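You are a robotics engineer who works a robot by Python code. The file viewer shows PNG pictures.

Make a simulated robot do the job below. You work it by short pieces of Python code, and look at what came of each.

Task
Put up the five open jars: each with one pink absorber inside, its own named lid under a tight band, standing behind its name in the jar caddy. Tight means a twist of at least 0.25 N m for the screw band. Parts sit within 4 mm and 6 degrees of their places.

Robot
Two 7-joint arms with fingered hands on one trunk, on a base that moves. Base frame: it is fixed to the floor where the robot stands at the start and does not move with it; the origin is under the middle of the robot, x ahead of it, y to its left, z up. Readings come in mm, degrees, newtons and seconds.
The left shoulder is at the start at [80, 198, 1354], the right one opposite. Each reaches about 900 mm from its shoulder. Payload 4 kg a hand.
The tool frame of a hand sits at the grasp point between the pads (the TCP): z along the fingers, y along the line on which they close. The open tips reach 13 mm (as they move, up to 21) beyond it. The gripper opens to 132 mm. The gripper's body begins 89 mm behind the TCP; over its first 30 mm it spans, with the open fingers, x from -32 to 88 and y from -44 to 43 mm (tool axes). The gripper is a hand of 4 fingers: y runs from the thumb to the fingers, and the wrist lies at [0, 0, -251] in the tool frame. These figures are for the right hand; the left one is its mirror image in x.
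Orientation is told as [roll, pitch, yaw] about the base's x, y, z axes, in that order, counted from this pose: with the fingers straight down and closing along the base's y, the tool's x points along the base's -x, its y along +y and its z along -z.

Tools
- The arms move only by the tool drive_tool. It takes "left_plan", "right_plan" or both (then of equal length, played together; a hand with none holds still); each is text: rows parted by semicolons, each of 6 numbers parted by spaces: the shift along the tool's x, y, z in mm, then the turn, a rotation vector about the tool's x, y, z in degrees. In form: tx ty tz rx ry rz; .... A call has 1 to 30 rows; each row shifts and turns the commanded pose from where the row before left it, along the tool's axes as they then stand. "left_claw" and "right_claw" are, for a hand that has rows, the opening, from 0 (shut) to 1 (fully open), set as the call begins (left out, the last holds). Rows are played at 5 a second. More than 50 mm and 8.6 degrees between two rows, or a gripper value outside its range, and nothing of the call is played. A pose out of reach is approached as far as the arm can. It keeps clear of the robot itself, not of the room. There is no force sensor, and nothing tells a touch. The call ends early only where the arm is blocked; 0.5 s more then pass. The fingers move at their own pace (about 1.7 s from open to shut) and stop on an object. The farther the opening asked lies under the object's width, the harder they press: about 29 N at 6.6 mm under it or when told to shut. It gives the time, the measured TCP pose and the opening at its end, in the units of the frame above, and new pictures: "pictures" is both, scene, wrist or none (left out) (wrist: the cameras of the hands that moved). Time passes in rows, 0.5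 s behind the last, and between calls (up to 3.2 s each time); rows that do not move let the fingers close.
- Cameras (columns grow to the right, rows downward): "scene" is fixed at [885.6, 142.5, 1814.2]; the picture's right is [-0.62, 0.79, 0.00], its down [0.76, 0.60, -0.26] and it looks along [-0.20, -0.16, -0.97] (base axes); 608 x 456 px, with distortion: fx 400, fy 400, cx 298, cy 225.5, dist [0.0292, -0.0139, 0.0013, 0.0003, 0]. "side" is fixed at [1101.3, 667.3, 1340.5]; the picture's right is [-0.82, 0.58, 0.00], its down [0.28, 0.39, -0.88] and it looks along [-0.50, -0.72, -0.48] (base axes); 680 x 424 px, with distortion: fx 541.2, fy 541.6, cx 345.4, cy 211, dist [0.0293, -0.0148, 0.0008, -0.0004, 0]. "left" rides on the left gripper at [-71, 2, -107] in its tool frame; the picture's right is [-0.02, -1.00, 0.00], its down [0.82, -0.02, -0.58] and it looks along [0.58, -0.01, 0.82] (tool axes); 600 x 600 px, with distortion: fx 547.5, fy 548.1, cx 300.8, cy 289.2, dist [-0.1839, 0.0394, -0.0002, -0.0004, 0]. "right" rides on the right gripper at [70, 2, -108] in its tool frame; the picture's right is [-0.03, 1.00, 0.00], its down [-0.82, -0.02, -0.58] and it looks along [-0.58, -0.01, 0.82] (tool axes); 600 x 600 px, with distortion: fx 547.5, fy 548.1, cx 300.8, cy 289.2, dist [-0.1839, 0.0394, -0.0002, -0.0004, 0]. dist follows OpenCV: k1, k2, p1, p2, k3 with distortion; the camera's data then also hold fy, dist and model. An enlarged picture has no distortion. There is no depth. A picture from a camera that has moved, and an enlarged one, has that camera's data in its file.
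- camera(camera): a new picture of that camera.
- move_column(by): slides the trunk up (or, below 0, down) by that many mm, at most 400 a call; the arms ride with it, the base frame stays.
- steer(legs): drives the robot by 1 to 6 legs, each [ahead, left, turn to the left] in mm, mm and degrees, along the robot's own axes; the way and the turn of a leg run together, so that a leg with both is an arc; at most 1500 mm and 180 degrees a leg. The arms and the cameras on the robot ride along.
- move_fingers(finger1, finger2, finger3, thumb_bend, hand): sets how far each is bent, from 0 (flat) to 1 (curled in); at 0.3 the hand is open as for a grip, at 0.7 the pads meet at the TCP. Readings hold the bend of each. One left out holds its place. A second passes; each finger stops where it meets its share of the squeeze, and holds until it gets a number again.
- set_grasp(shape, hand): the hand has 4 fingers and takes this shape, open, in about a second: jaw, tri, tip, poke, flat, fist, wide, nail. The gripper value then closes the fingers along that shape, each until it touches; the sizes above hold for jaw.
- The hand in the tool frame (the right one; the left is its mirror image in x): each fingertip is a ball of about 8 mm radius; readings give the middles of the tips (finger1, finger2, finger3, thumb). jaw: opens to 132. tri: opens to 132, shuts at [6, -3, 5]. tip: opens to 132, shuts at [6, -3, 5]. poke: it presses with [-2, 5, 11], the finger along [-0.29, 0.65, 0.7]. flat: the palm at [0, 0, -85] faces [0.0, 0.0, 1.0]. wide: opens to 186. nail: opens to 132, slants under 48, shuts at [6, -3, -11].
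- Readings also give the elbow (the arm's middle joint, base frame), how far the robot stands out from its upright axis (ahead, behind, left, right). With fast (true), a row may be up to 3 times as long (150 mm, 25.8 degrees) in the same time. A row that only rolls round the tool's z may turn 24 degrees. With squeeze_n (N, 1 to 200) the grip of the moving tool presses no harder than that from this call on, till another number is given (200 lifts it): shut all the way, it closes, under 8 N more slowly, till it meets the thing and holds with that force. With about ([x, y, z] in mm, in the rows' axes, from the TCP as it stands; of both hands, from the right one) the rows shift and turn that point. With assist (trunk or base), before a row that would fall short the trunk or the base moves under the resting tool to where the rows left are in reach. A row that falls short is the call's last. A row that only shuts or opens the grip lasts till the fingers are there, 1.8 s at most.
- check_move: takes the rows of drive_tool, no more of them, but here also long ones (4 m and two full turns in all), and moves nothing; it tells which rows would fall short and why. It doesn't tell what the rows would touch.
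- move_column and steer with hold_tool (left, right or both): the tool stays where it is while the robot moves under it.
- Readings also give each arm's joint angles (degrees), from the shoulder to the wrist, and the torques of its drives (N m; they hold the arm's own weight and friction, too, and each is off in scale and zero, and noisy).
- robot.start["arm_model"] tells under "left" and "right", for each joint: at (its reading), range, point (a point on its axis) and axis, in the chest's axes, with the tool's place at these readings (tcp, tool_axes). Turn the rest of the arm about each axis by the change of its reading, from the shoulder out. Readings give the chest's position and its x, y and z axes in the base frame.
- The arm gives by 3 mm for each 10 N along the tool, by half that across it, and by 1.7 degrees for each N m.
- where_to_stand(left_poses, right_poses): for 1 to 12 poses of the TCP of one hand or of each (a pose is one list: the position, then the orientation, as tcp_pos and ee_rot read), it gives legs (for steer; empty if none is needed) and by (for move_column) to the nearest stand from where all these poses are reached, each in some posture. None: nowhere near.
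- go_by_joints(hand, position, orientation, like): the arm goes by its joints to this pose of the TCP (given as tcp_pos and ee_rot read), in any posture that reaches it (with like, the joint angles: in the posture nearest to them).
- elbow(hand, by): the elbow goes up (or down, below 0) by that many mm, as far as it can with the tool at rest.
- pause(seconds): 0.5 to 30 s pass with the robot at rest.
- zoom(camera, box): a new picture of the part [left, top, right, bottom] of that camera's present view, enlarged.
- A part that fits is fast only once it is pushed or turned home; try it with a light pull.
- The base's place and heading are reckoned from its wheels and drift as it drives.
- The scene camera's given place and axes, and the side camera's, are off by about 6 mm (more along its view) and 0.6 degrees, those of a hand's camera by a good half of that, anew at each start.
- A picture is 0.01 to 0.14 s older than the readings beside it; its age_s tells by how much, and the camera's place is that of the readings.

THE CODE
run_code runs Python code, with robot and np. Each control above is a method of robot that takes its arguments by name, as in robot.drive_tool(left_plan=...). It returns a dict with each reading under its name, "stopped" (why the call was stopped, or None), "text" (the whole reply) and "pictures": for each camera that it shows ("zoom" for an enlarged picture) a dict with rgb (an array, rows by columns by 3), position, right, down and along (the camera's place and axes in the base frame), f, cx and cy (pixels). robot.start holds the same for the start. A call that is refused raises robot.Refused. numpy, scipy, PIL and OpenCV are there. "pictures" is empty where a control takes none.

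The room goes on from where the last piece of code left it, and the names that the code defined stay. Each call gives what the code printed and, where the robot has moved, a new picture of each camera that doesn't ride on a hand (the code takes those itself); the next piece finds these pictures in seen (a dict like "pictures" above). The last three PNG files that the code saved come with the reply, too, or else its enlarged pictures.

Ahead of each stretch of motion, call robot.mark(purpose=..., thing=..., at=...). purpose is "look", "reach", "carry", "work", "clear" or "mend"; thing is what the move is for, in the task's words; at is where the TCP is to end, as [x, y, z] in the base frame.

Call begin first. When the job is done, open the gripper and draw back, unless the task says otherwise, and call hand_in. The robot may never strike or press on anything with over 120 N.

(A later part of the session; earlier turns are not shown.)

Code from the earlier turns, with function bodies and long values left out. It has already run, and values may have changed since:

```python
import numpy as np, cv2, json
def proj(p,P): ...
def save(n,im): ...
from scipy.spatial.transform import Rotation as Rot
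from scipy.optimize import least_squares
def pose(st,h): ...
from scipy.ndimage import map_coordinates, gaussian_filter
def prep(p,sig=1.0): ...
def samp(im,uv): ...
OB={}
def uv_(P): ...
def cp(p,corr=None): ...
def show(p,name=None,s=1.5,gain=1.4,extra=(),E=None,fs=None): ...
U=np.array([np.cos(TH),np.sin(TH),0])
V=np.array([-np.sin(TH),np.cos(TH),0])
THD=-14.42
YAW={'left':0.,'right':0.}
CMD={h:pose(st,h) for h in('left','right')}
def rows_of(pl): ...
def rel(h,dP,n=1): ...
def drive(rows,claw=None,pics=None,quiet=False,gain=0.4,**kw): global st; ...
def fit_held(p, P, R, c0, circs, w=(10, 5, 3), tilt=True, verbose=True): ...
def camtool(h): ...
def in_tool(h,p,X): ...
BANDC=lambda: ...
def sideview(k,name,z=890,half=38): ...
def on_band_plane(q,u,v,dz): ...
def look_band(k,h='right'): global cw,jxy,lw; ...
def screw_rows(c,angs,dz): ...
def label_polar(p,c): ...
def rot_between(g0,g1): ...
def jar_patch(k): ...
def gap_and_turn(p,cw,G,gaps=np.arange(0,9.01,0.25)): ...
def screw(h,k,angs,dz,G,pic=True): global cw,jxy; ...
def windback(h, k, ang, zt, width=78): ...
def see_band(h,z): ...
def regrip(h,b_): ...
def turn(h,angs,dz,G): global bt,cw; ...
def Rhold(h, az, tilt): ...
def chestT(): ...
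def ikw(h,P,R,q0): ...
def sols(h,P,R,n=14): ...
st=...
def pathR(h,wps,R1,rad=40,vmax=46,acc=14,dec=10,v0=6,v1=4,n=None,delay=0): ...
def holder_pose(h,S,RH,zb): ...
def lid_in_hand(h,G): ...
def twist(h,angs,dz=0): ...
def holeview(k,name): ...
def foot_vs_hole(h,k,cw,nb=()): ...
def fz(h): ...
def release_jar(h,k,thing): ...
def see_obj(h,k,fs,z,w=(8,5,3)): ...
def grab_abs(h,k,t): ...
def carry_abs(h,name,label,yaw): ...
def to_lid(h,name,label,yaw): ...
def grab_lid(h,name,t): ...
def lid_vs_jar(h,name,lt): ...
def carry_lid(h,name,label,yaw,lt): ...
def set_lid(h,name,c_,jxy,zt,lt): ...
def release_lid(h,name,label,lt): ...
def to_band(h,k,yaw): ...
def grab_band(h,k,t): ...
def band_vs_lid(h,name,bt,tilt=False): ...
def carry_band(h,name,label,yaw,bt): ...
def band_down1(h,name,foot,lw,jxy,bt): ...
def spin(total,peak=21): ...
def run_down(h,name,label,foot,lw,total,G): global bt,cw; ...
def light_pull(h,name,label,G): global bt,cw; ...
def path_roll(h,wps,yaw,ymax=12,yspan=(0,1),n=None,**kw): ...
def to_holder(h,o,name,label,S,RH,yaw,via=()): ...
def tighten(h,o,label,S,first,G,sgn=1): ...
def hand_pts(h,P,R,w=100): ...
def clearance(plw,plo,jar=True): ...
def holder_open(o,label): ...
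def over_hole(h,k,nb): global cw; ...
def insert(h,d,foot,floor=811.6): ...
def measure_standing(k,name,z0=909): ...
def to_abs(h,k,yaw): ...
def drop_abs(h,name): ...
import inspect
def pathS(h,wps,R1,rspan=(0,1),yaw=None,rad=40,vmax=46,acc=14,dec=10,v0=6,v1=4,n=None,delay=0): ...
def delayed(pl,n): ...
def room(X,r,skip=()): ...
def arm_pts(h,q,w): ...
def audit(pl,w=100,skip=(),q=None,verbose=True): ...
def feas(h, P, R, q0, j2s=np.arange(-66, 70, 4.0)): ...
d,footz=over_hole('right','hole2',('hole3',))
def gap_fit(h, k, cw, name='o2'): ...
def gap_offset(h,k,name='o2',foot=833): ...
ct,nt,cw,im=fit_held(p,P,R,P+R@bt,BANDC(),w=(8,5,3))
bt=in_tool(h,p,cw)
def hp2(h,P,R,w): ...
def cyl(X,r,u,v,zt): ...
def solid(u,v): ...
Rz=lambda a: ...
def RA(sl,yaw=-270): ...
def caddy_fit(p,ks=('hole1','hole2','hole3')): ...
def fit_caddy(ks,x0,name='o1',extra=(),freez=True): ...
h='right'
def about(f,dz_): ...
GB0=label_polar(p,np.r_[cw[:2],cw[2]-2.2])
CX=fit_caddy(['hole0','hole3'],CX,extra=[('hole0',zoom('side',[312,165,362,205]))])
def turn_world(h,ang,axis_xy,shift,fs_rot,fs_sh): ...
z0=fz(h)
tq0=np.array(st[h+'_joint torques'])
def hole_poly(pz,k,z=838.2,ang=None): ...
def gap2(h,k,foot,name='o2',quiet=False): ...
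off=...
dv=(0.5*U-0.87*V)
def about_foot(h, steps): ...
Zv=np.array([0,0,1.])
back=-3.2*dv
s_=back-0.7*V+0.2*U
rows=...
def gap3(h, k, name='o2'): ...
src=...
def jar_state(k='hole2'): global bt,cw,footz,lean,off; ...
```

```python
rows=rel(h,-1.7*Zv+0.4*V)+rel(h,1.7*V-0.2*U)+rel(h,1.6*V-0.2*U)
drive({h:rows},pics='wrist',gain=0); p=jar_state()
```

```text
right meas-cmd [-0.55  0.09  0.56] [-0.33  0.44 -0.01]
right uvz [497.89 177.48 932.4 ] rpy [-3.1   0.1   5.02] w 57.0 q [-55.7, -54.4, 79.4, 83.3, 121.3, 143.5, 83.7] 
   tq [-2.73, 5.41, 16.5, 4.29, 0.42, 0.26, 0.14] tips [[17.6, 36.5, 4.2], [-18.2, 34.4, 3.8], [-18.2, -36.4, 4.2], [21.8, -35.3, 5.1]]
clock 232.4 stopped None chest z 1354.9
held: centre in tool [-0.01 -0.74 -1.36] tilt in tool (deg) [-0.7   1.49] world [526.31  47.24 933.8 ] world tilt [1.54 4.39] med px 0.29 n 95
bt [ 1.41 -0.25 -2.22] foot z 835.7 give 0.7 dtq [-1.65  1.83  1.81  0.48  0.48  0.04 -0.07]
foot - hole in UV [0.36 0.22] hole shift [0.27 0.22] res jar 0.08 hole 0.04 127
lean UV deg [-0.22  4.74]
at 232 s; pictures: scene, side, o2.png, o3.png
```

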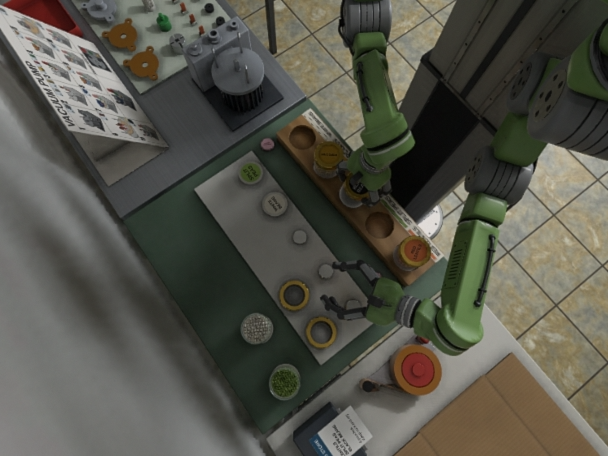

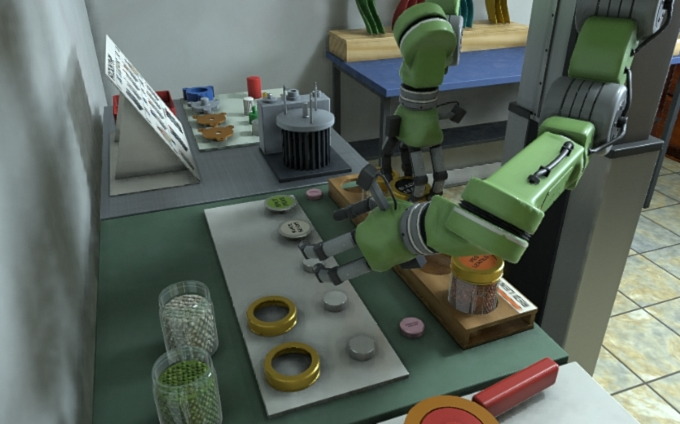

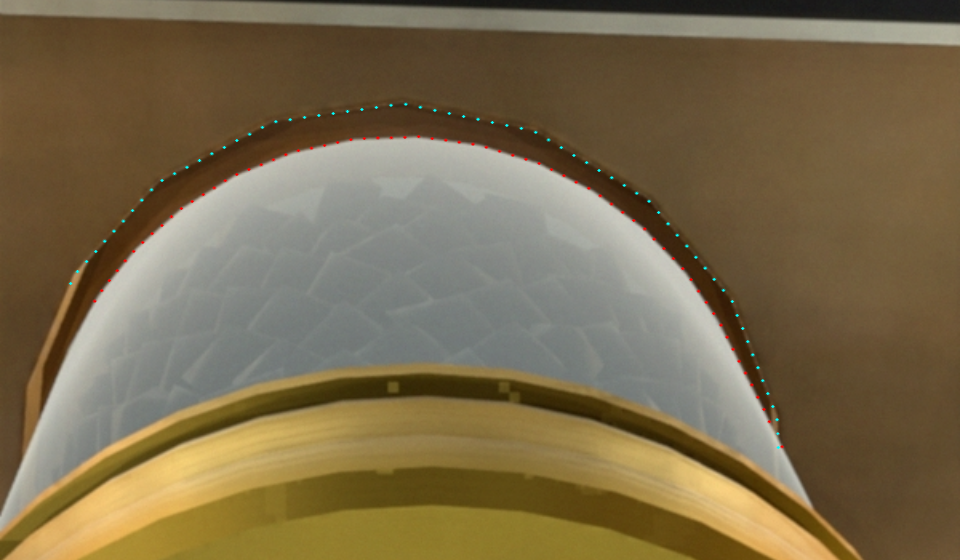

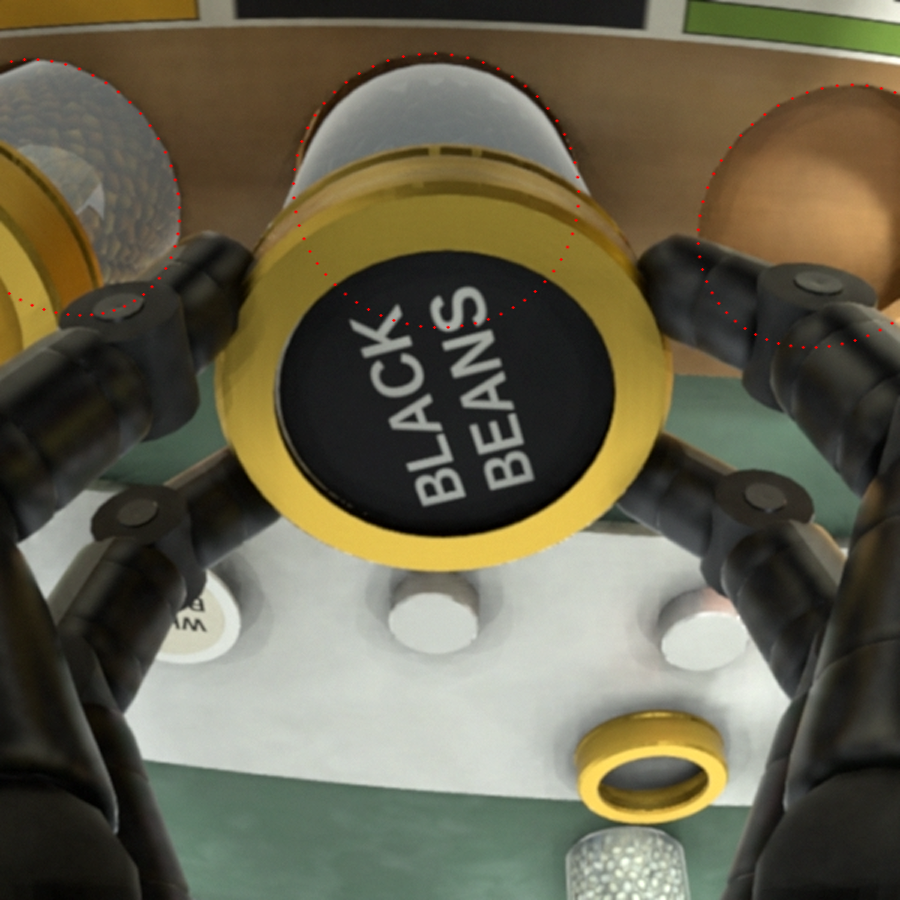

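```python
rows=rel(h,-2.2*V-0.5*U)+rel(h,-0.6*V-0.2*U-1.6*Zv)+rel(h,-1.5*Zv)+rel(h,1.6*V)+rel(h,1.4*V)
drive({h:rows},pics='wrist',gain=0); p=jar_state()
```

```text
right meas-cmd [-0.82  0.22  1.06] [-0.33  0.44  0.09]
right uvz [496.89 177.74 929.8 ] rpy [-3.1   0.1   5.12] w 57.0 q [-56.1, -54.2, 78.9, 83.4, 121.3, 143.4, 84.1] 
   tq [-2.69, 4.98, 15.07, 3.57, 0.51, 0.36, 0.19] tips [[17.6, 36.5, 4.2], [-18.2, 34.4, 3.8], [-18.2, -36.4, 4.2], [21.8, -35.3, 5.1]]
clock 233.6 stopped None chest z 1354.9
held: centre in tool [ 0.26 -0.94 -2.2 ] tilt in tool (deg) [-0.43  1.77] world [525.12  47.63 932.05] world tilt [1.31 4.72] med px 0.3 n 94
bt [ 1.39 -0.26 -2.24] foot z 833.6 give 1.2 dtq [-1.61  1.4   0.38 -0.24  0.57  0.14 -0.02]
foot - hole in UV [-0.14 -0.27] hole shift [-0.07  0.62] res jar 0.08 hole 0.04 118
lean UV deg [-0.42  4.99]
at 234 s; pictures: scene, side, o2.png, o3.png
```

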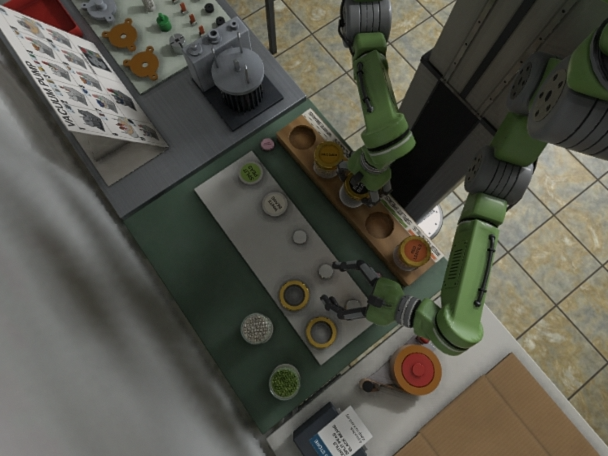

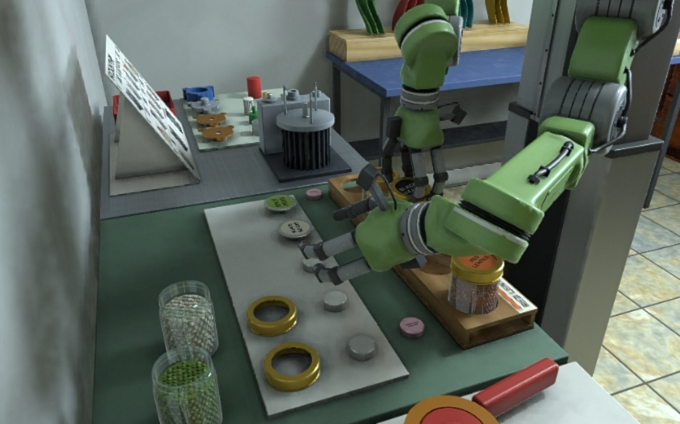

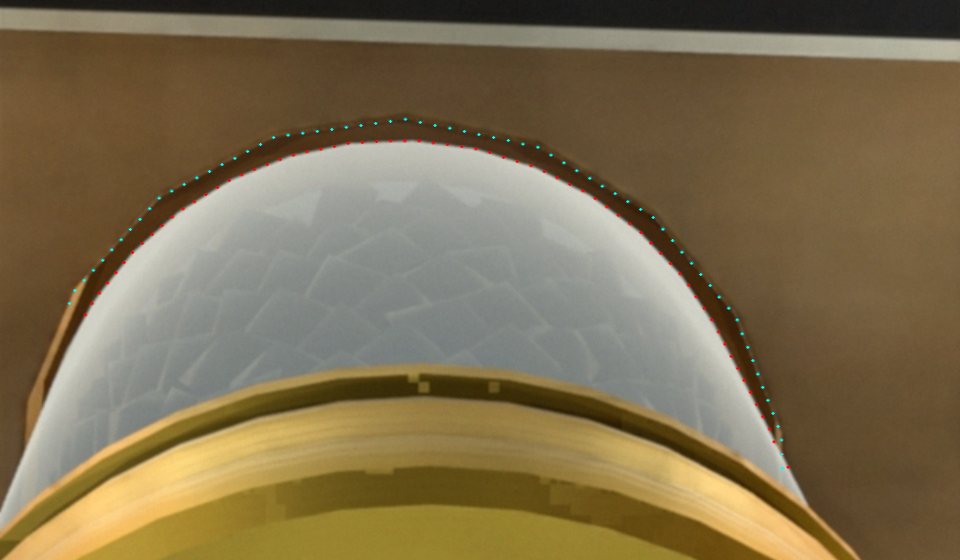

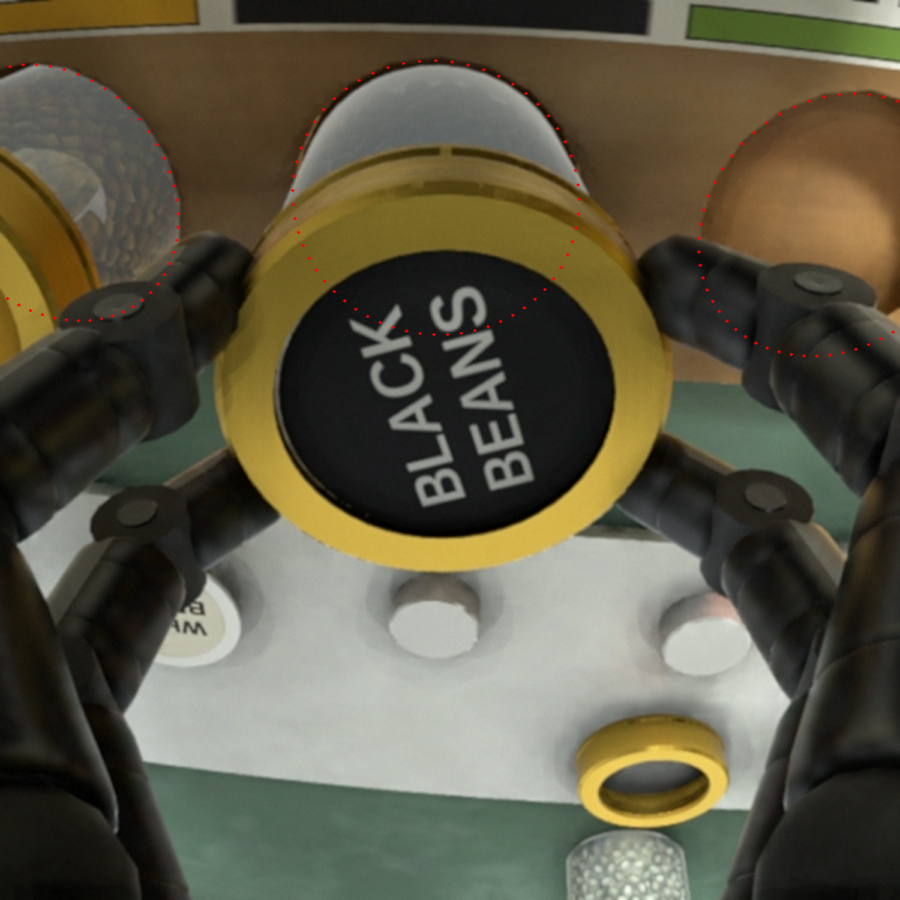

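```python
rows=about_foot(h,[(-1.6*Zv-0.3*V,(0.1,-0.4)),(-3.2*Zv-0.5*V,(0.2,-1.3)),(-4.6*Zv-0.6*V,(0.3,-2.3)),(-6.0*Zv-0.6*V,(0.3,-3.1))])
drive({h:rows},pics='wrist',gain=0); p=jar_state()
```

```text
right meas-cmd [-0.91  1.77  6.48] [-1.21  0.05  0.09]
right uvz [496.89 173.71 929.1 ] rpy [-0.8  -0.4   5.12] w 57.0 q [-54.3, -55.1, 76.0, 88.0, 124.8, 140.7, 84.8] 
   tq [0.12, 1.23, 7.86, 1.26, -0.19, -0.33, 0.24] tips [[17.6, 36.5, 4.2], [-18.2, 34.4, 3.8], [-18.2, -36.4, 4.2], [21.8, -35.3, 5.1]]
clock 234.6 stopped None chest z 1355.7
held: centre in tool [ 0.41  0.88 -1.73] tilt in tool (deg) [0.56 2.35] world [524.23  45.46 930.82] world tilt [-0.44  3.27] med px 0.3 n 92
bt [ 1.41  0.05 -2.45] foot z 832.7 give 6.7 dtq [ 1.2  -2.35 -6.83 -2.55 -0.13 -0.55  0.03]
foot - hole in UV [ 0.03 -0.25] hole shift [1.2  1.06] res jar 0.06 hole 0.05 76
lean UV deg [-1.42  3.15]
at 235 s; pictures: scene, side, o2.png, o3.png
```

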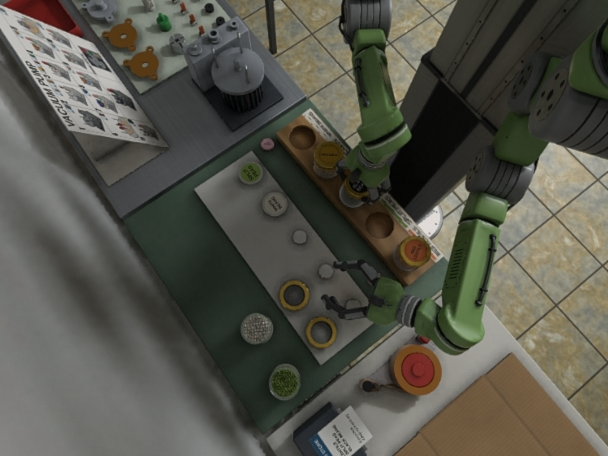

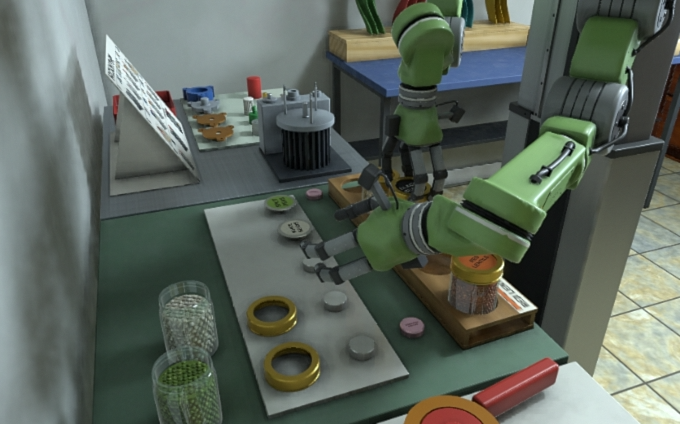

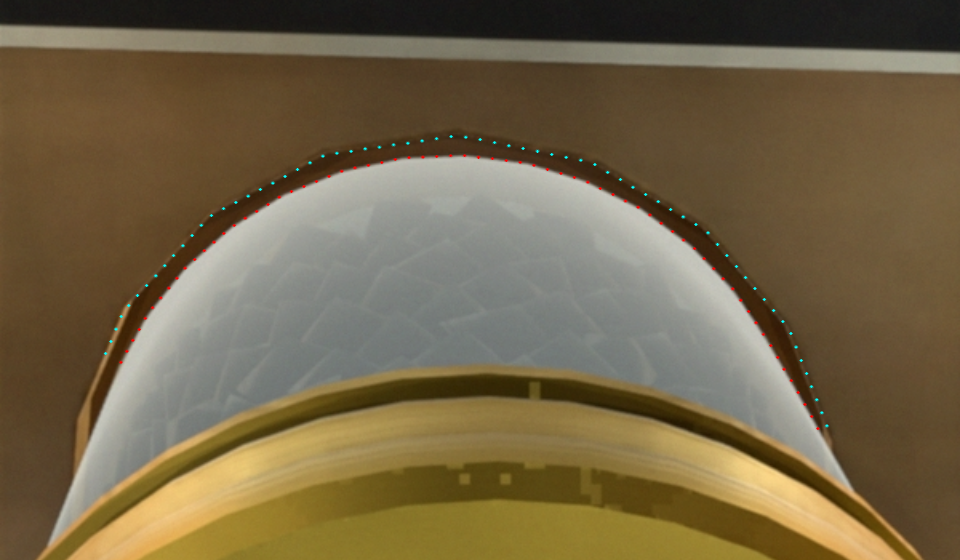

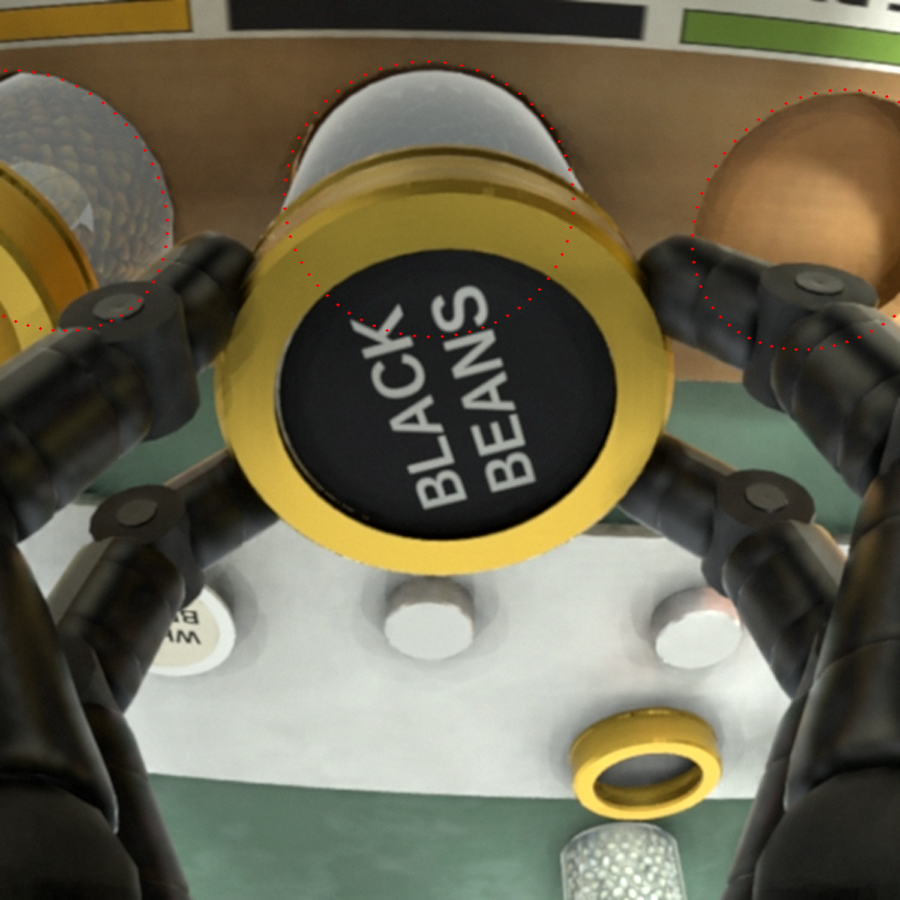

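```python
rows=about_foot(h,[(4*Zv-0.8*V,(-0.1,1.0)),(8.2*Zv-2.0*V+0.2*U,(-0.1,2.8)),(6.4*Zv-2.0*V+0.2*U,(-0.1,3.1))])
drive({h:rows},gain=0,quiet=True)
def spin_axis(h,ang,shifts):
    # turn about the jar's own (leaning) axis, with shifts of the whole
    P0_,R0_=CMD[h]; c=P0_+R0_@bt; n=np.r_[np.radians(-0.2)*U[:2]+np.radians(LEANV)*V[:2],1.0]; n/=np.linalg.norm(n); w=[]
    for fr,sh in shifts:
        dR=Rot.from_rotvec(n*np.radians(ang*fr)).as_matrix(); w.append((c+dR@(P0_-c)+sh,dR@R0_))
    YAW[h]+=ang; return rows_of(dict(h=h,wps=w))
LEANV=4.3; PROBE=[]
def probe(ang,first=False):
    sh=[(1,0*V),(1,1.4*V),(1,2.6*V)] if first else [(0.2,-2.6*V),(1,-2.6*V),(1,-1.2*V),(1,0*V)]
    drive({h:spin_axis(h,ang,sh)},pics='wrist',gain=0,quiet=True); p=jar_state()
    r=rot_between(GB0,label_polar(p,np.r_[cw[:2],cw[2]-2.2]))[0]; PROBE.append((r,*uv_(off).round(2),round(footz,1),st[h+'_joint torques'][4])); print('>>',PROBE[-1])
probe(-3,True)
```

```text
held: centre in tool [ 1.5  -1.41 -2.54] tilt in tool (deg) [-0.11  1.42] world [526.17  47.08 931.62] world tilt [1.08 4.49] med px 0.37 n 95
bt [ 1.09 -0.39 -2.07] foot z 832.9 give 0.3 dtq [-0.21  0.56 -0.84 -0.47  0.28  0.23  0.1 ]
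foot - hole in UV [0.45 0.19] hole shift [0.3  0.18] res jar 0.07 hole 0.05 119
lean UV deg [-0.37  4.77]
>> (np.float64(11.0), np.float64(0.45), np.float64(0.19), np.float64(832.9), 0.22)
at 237 s; pictures: scene, side, o2.png, o3.png
```

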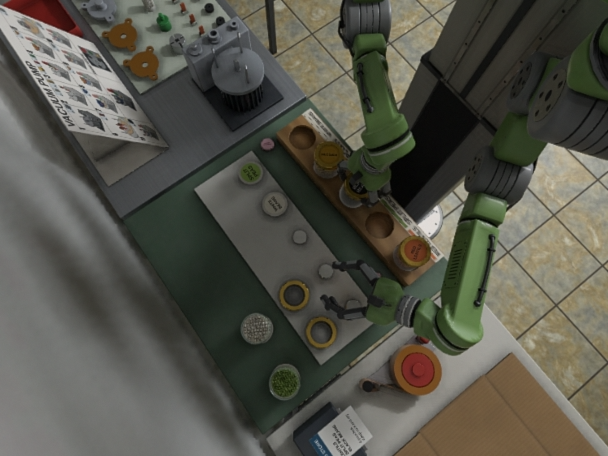

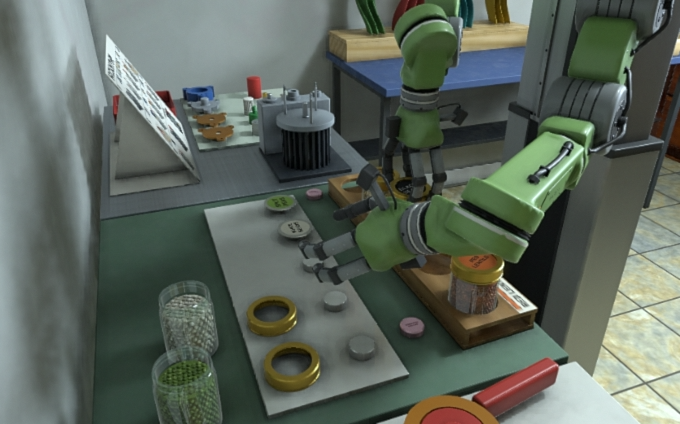

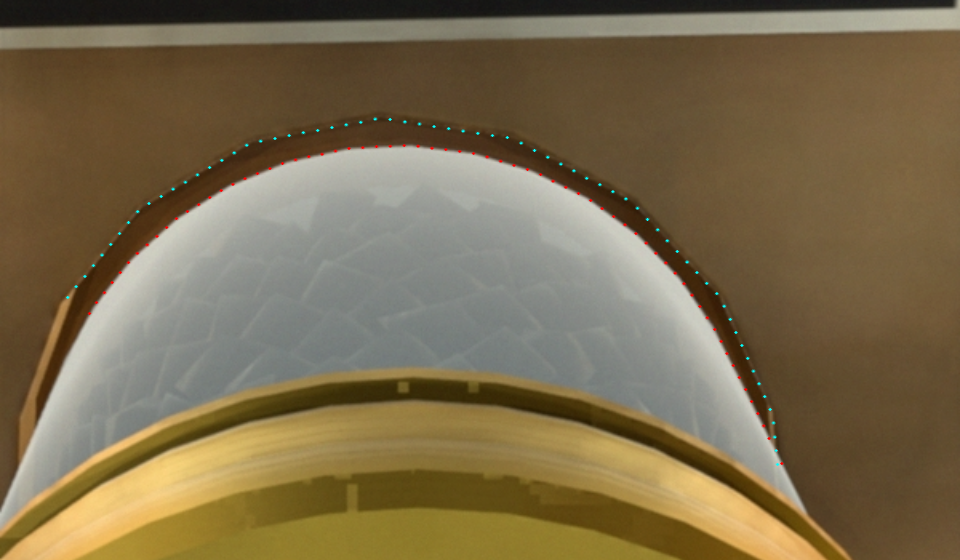

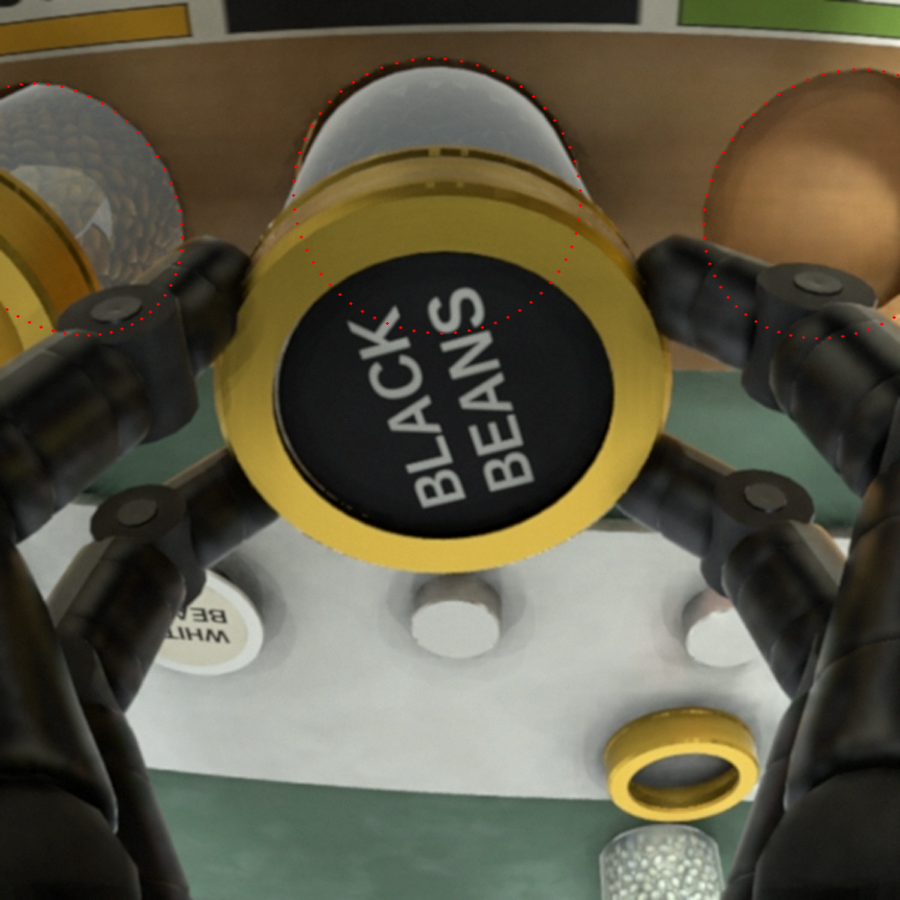

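```python
rows=about_foot(h,[(-1.5*Zv+0.2*U,(0,-0.1)),(-3.0*Zv+0.3*U,(0.1,-0.4)),(-4.3*Zv+0.3*U,(0.1,-1.1)),(-5.4*Zv+0.3*U-0.2*V,(0.2,-1.9))])
drive({h:rows},pics='wrist',gain=0); p=jar_state()
```

```text
right meas-cmd [-0.2   0.9   6.36] [-1.16 -0.08  0.19]
right uvz [498.46 175.25 929.8 ] rpy [-1.9  -0.5   2.22] w 57.4 q [-55.0, -53.8, 76.1, 86.8, 122.6, 142.5, 86.7] 
   tq [-1.49, 1.19, 8.35, 1.1, 0.15, 0.09, 0.35] tips [[17.6, 36.5, 4.2], [-18.2, 34.4, 3.8], [-17.5, -37.3, 4.1], [19.6, -36.8, 5.2]]
clock 238.0 stopped None chest z 1356.1
held: centre in tool [ 1.37  0.73 -3.12] tilt in tool (deg) [-0.06  1.92] world [525.21  46.71 932.88] world tilt [0.37 3.83] med px 0.3 n 95
bt [ 1.3  -0.32 -2.76] foot z 834.2 give 6.5 dtq [-0.41 -2.39 -6.34 -2.71  0.21 -0.13  0.14]
foot - hole in UV [0.26 0.2 ] hole shift [1.05 0.84] res jar 0.06 hole 0.03 119
lean UV deg [-1.09  3.84]
at 238 s; pictures: scene, side, o2.png, o3.png
```

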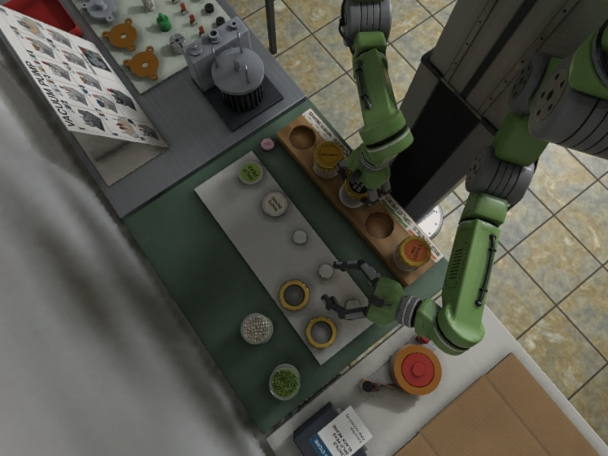

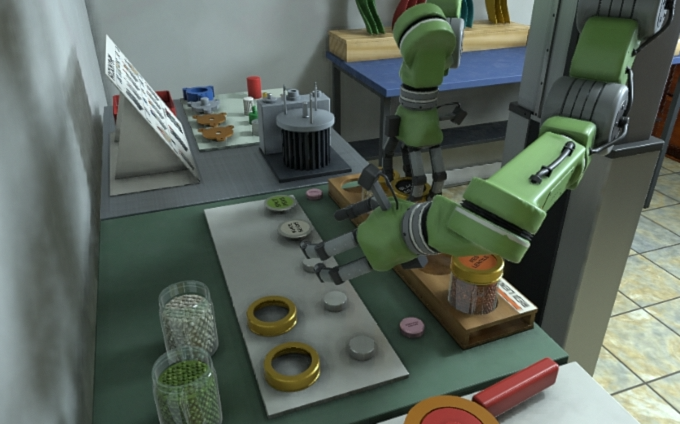

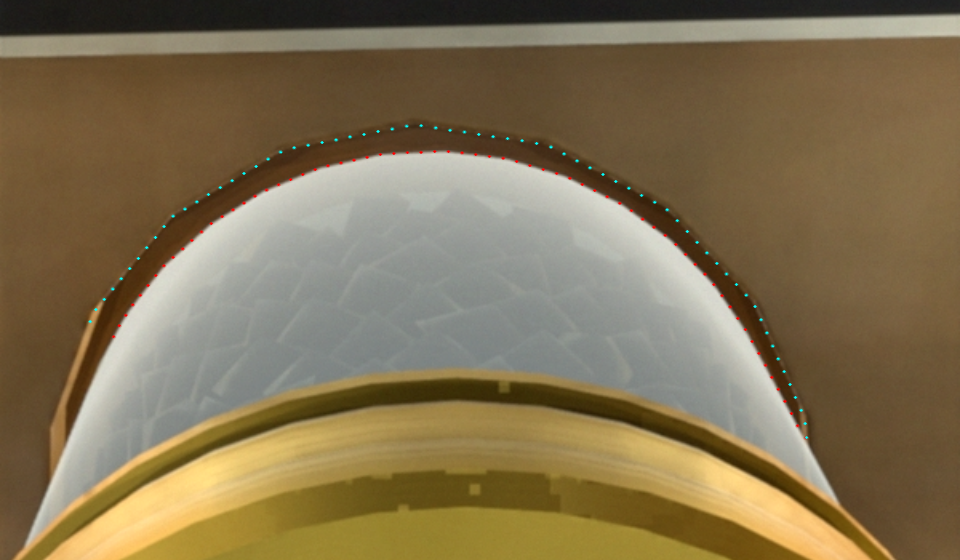

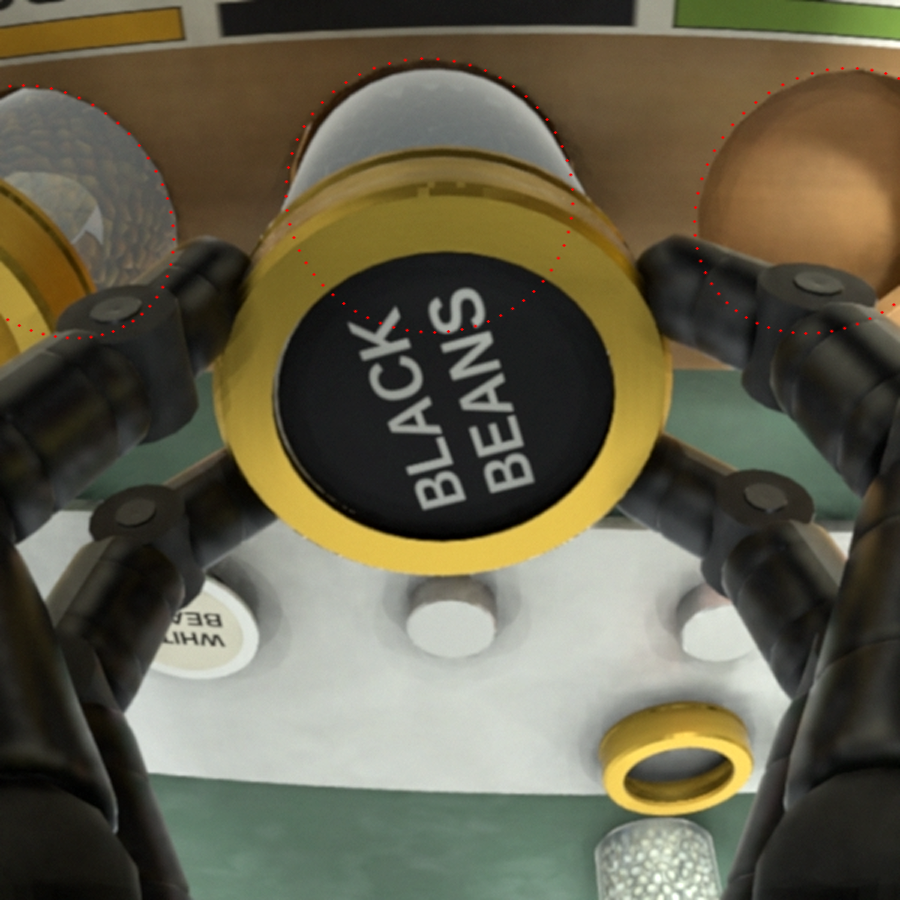

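```python
rows=about_foot(h,[(4*Zv-0.8*V,(-0.1,0.8)),(8.6*Zv-2.4*V-0.2*U,(-0.1,1.7))])
drive({h:rows},gain=0,quiet=True)
drive({h:spin_axis(h,-7.3,[(0.5,0*V),(1,0*V),(1,-2.2*Zv),(1,-2.2*Zv+1.6*V),(1,-2.2*Zv+3.0*V)])},pics='wrist',gain=0); p=jar_state()
r=rot_between(GB0,label_polar(p,np.r_[cw[:2],cw[2]-2.2]))[0]; PROBE.append((r,*uv_(off).round(2),round(footz,1),st[h+'_joint torques'][4])); print('>>',PROBE[-1])
```

```text
right meas-cmd [ 0.53 -0.19 -0.81] [-0.34  0.4  -0.14]
right uvz [499.12 177.49 929.  ] rpy [-2.9  -0.5  -5.38] w 57.4 q [-55.7, -52.2, 76.0, 85.7, 119.5, 145.8, 92.2] 
   tq [-2.98, 5.37, 16.26, 3.69, 0.42, 0.42, 0.2] tips [[17.6, 36.5, 4.2], [-18.2, 34.4, 3.8], [-18.1, -36.9, 4.8], [19.6, -36.8, 5.2]]
clock 240.1 stopped None chest z 1356.5
held: centre in tool [ 1.73 -2.04 -3.87] tilt in tool (deg) [-0.22  1.31] world [525.32  46.46 932.95] world tilt [1.16 4.05] med px 0.23 n 96
bt [ 1.1  -0.47 -2.01] foot z 833.5 give -0.6 dtq [-1.9   1.79  1.57 -0.12  0.48  0.2  -0.01]
foot - hole in UV [0.7  0.01] hole shift [-0.83  0.18] res jar 0.05 hole 0.04 103
lean UV deg [-0.26  4.49]
>> (np.float64(3.5), np.float64(0.7), np.float64(0.01), np.float64(833.5), 0.42)
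at 240 s; pictures: scene, side, o2.png, o3.png
```

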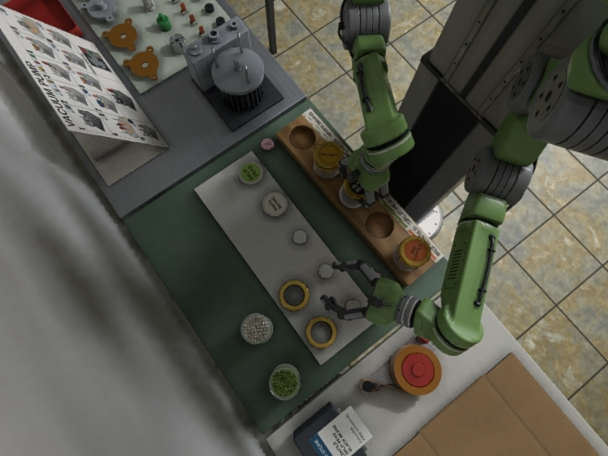

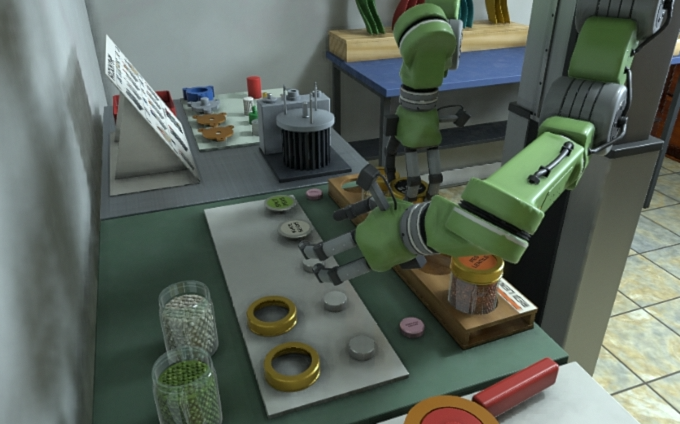

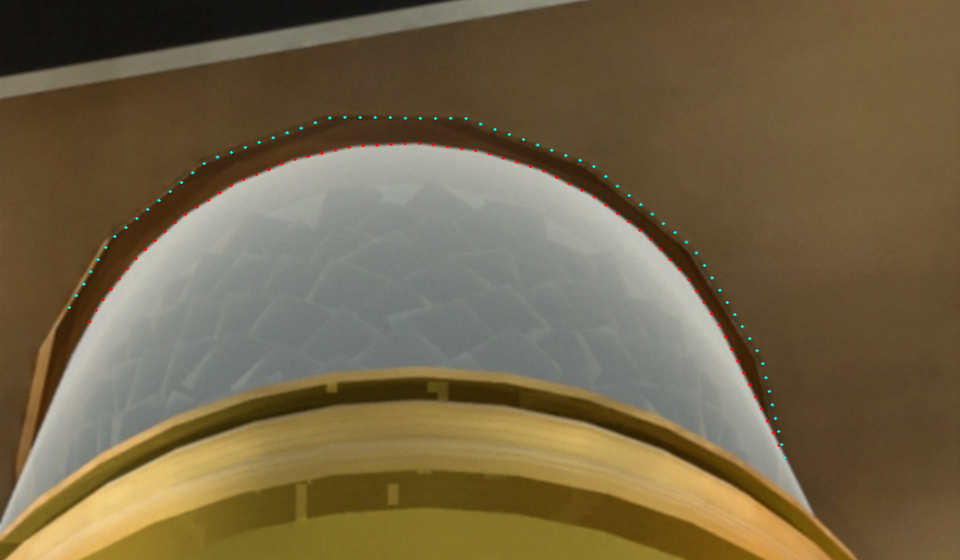

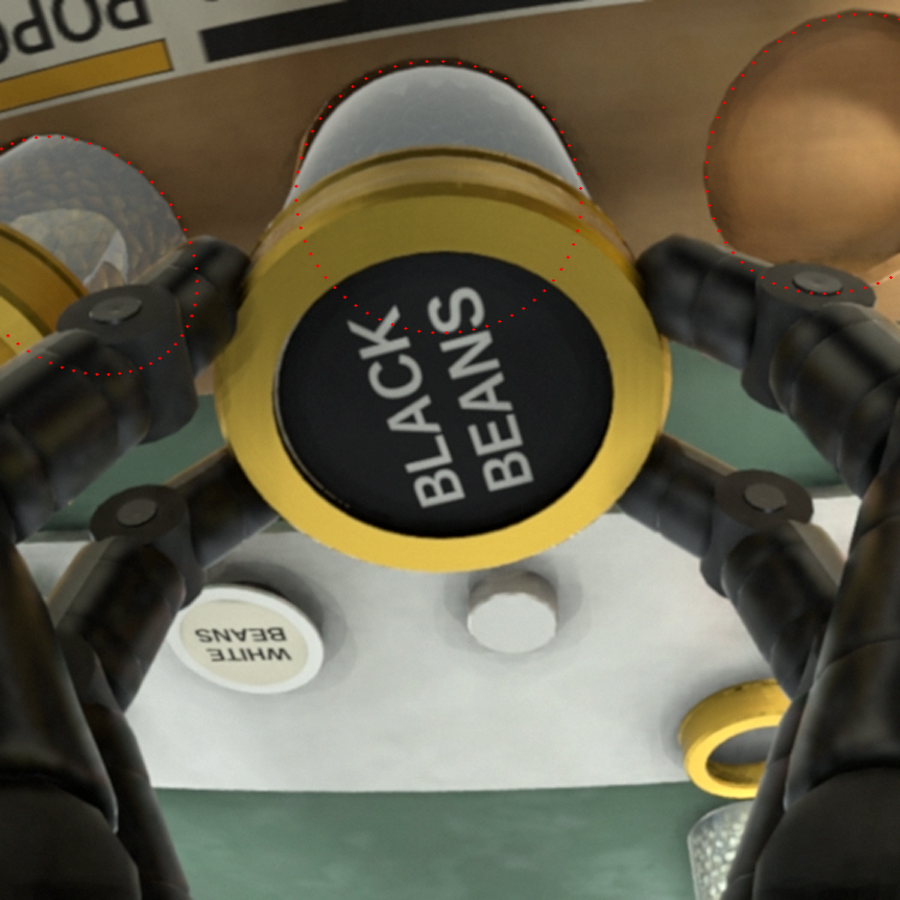

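```python
rows=about_foot(h,[(2.0*Zv-1.5*V,(0.1,-1.6)),(2.7*Zv-2.2*V-0.4*U,(0.2,-3.4)),(2.7*Zv-3.6*V-0.6*U,(0.2,-4.2)),(2.7*Zv-5.2*V-0.6*U,(0.2,-4.2))])
drive({h:rows},pics='wrist',gain=0,quiet=True); p=jar_state(); T4=[('-V',uv_(off).round(2),round(footz,1),st[h+'_joint torques'][4:6])]
print(T4)
```

```text
held: centre in tool [ 1.11 -2.37 -1.49] tilt in tool (deg) [-0.55  1.08] world [522.84  36.4  933.72] world tilt [ 0.53 -1.06] med px 0.28 n 95
bt [ 1.11 -0.41 -2.06] foot z 835.5 give 0.2 dtq [ 0.07 -0.09  0.35 -0.3  -0.05 -0.01 -0.05]
foot - hole in UV [-1.09 -0.8 ] hole shift [-0.4  -0.56] res jar 0.07 hole 0.11 113
lean UV deg [ 0.53 -0.91]
[('-V', array([-1.09, -0.8 ]), np.float64(835.5), [-0.11, 0.21])]
at 241 s; pictures: scene, side, o2.png, o3.png
```

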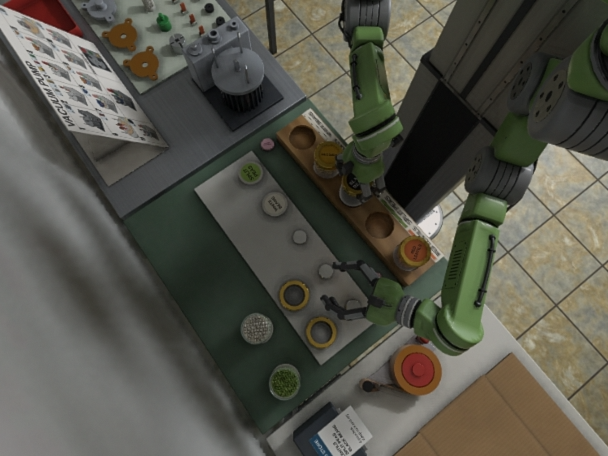

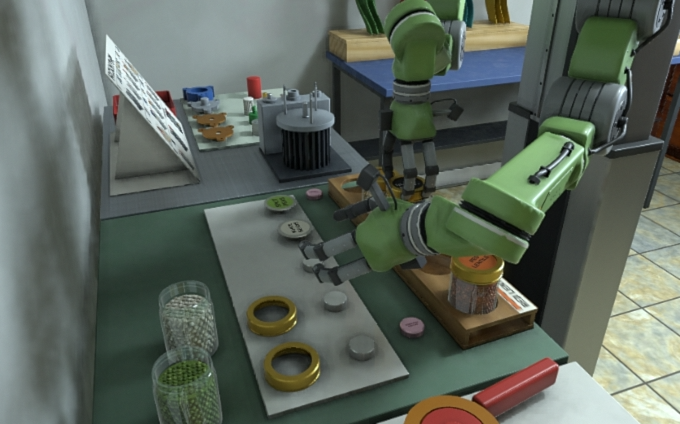

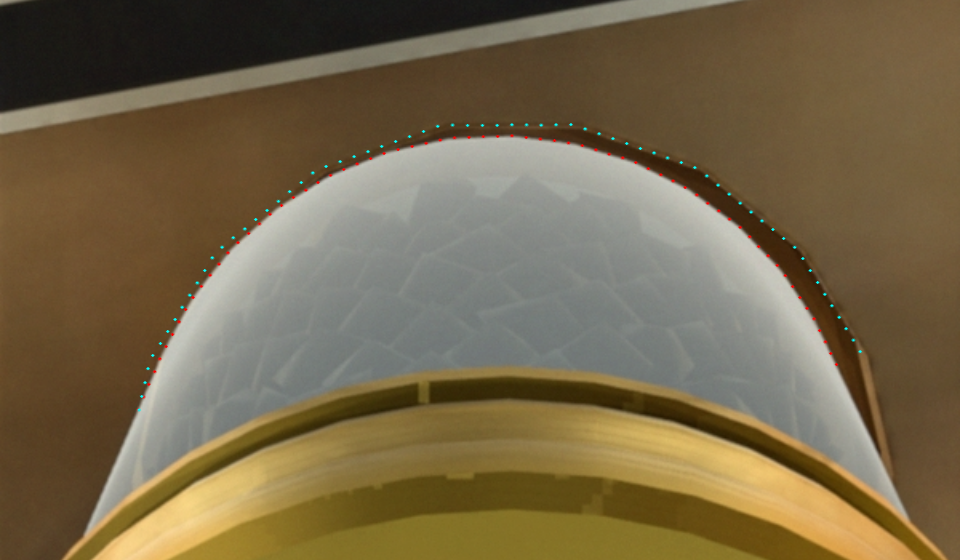

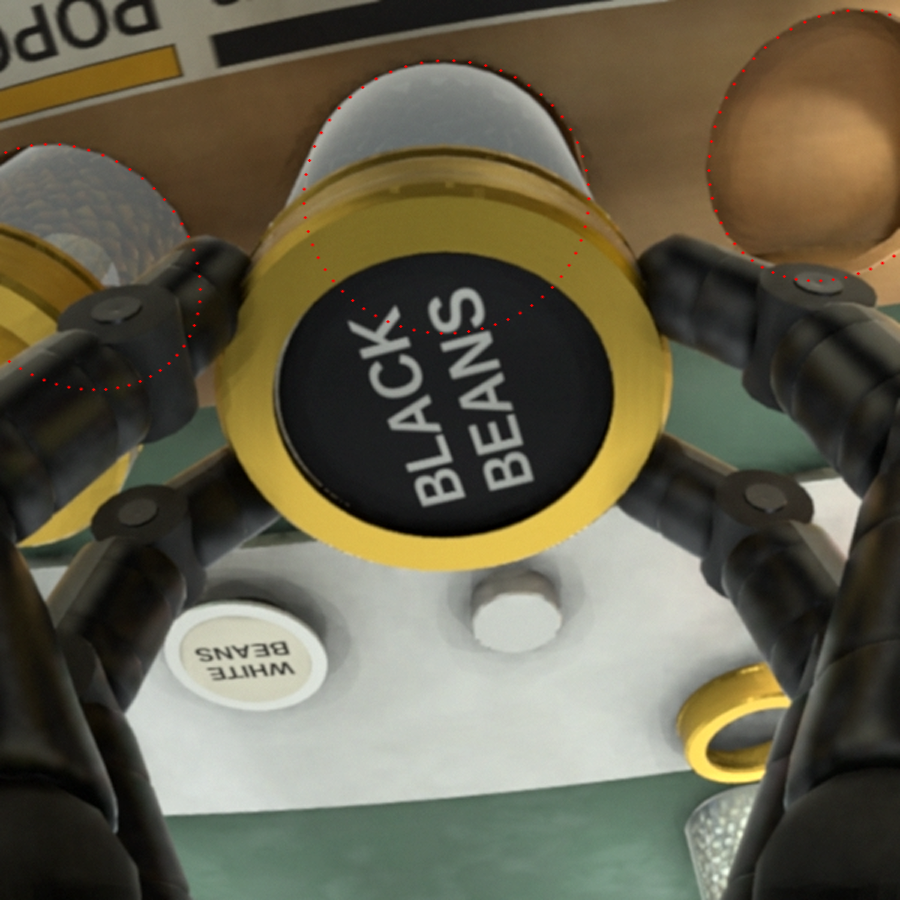

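```python
rows=about_foot(h,[(1.0*U+1.3*V-0.2*Zv,(-0.1,0.3)),(1.5*U+2.2*V-0.6*Zv,(-0.2,0.5))])
drive({h:rows},pics='wrist',gain=0,quiet=True); p=jar_state()
```

```text
held: centre in tool [ 0.59  0.28 -2.43] tilt in tool (deg) [-0.71  1.09] world [525.71  40.61 934.04] world tilt [ 0.51 -0.4 ] med px 0.26 n 96
bt [ 1.09 -0.43 -2.04] foot z 835.3 give 0.1 dtq [-0.15 -0.48 -0.2   0.04 -0.1  -0.19 -0.08]
foot - hole in UV [0.42 0.81] hole shift [0.72 1.3 ] res jar 0.05 hole 0.03 118
lean UV deg [ 0.28 -0.25]
at 242 s; pictures: scene, side, o2.png, o3.png
```

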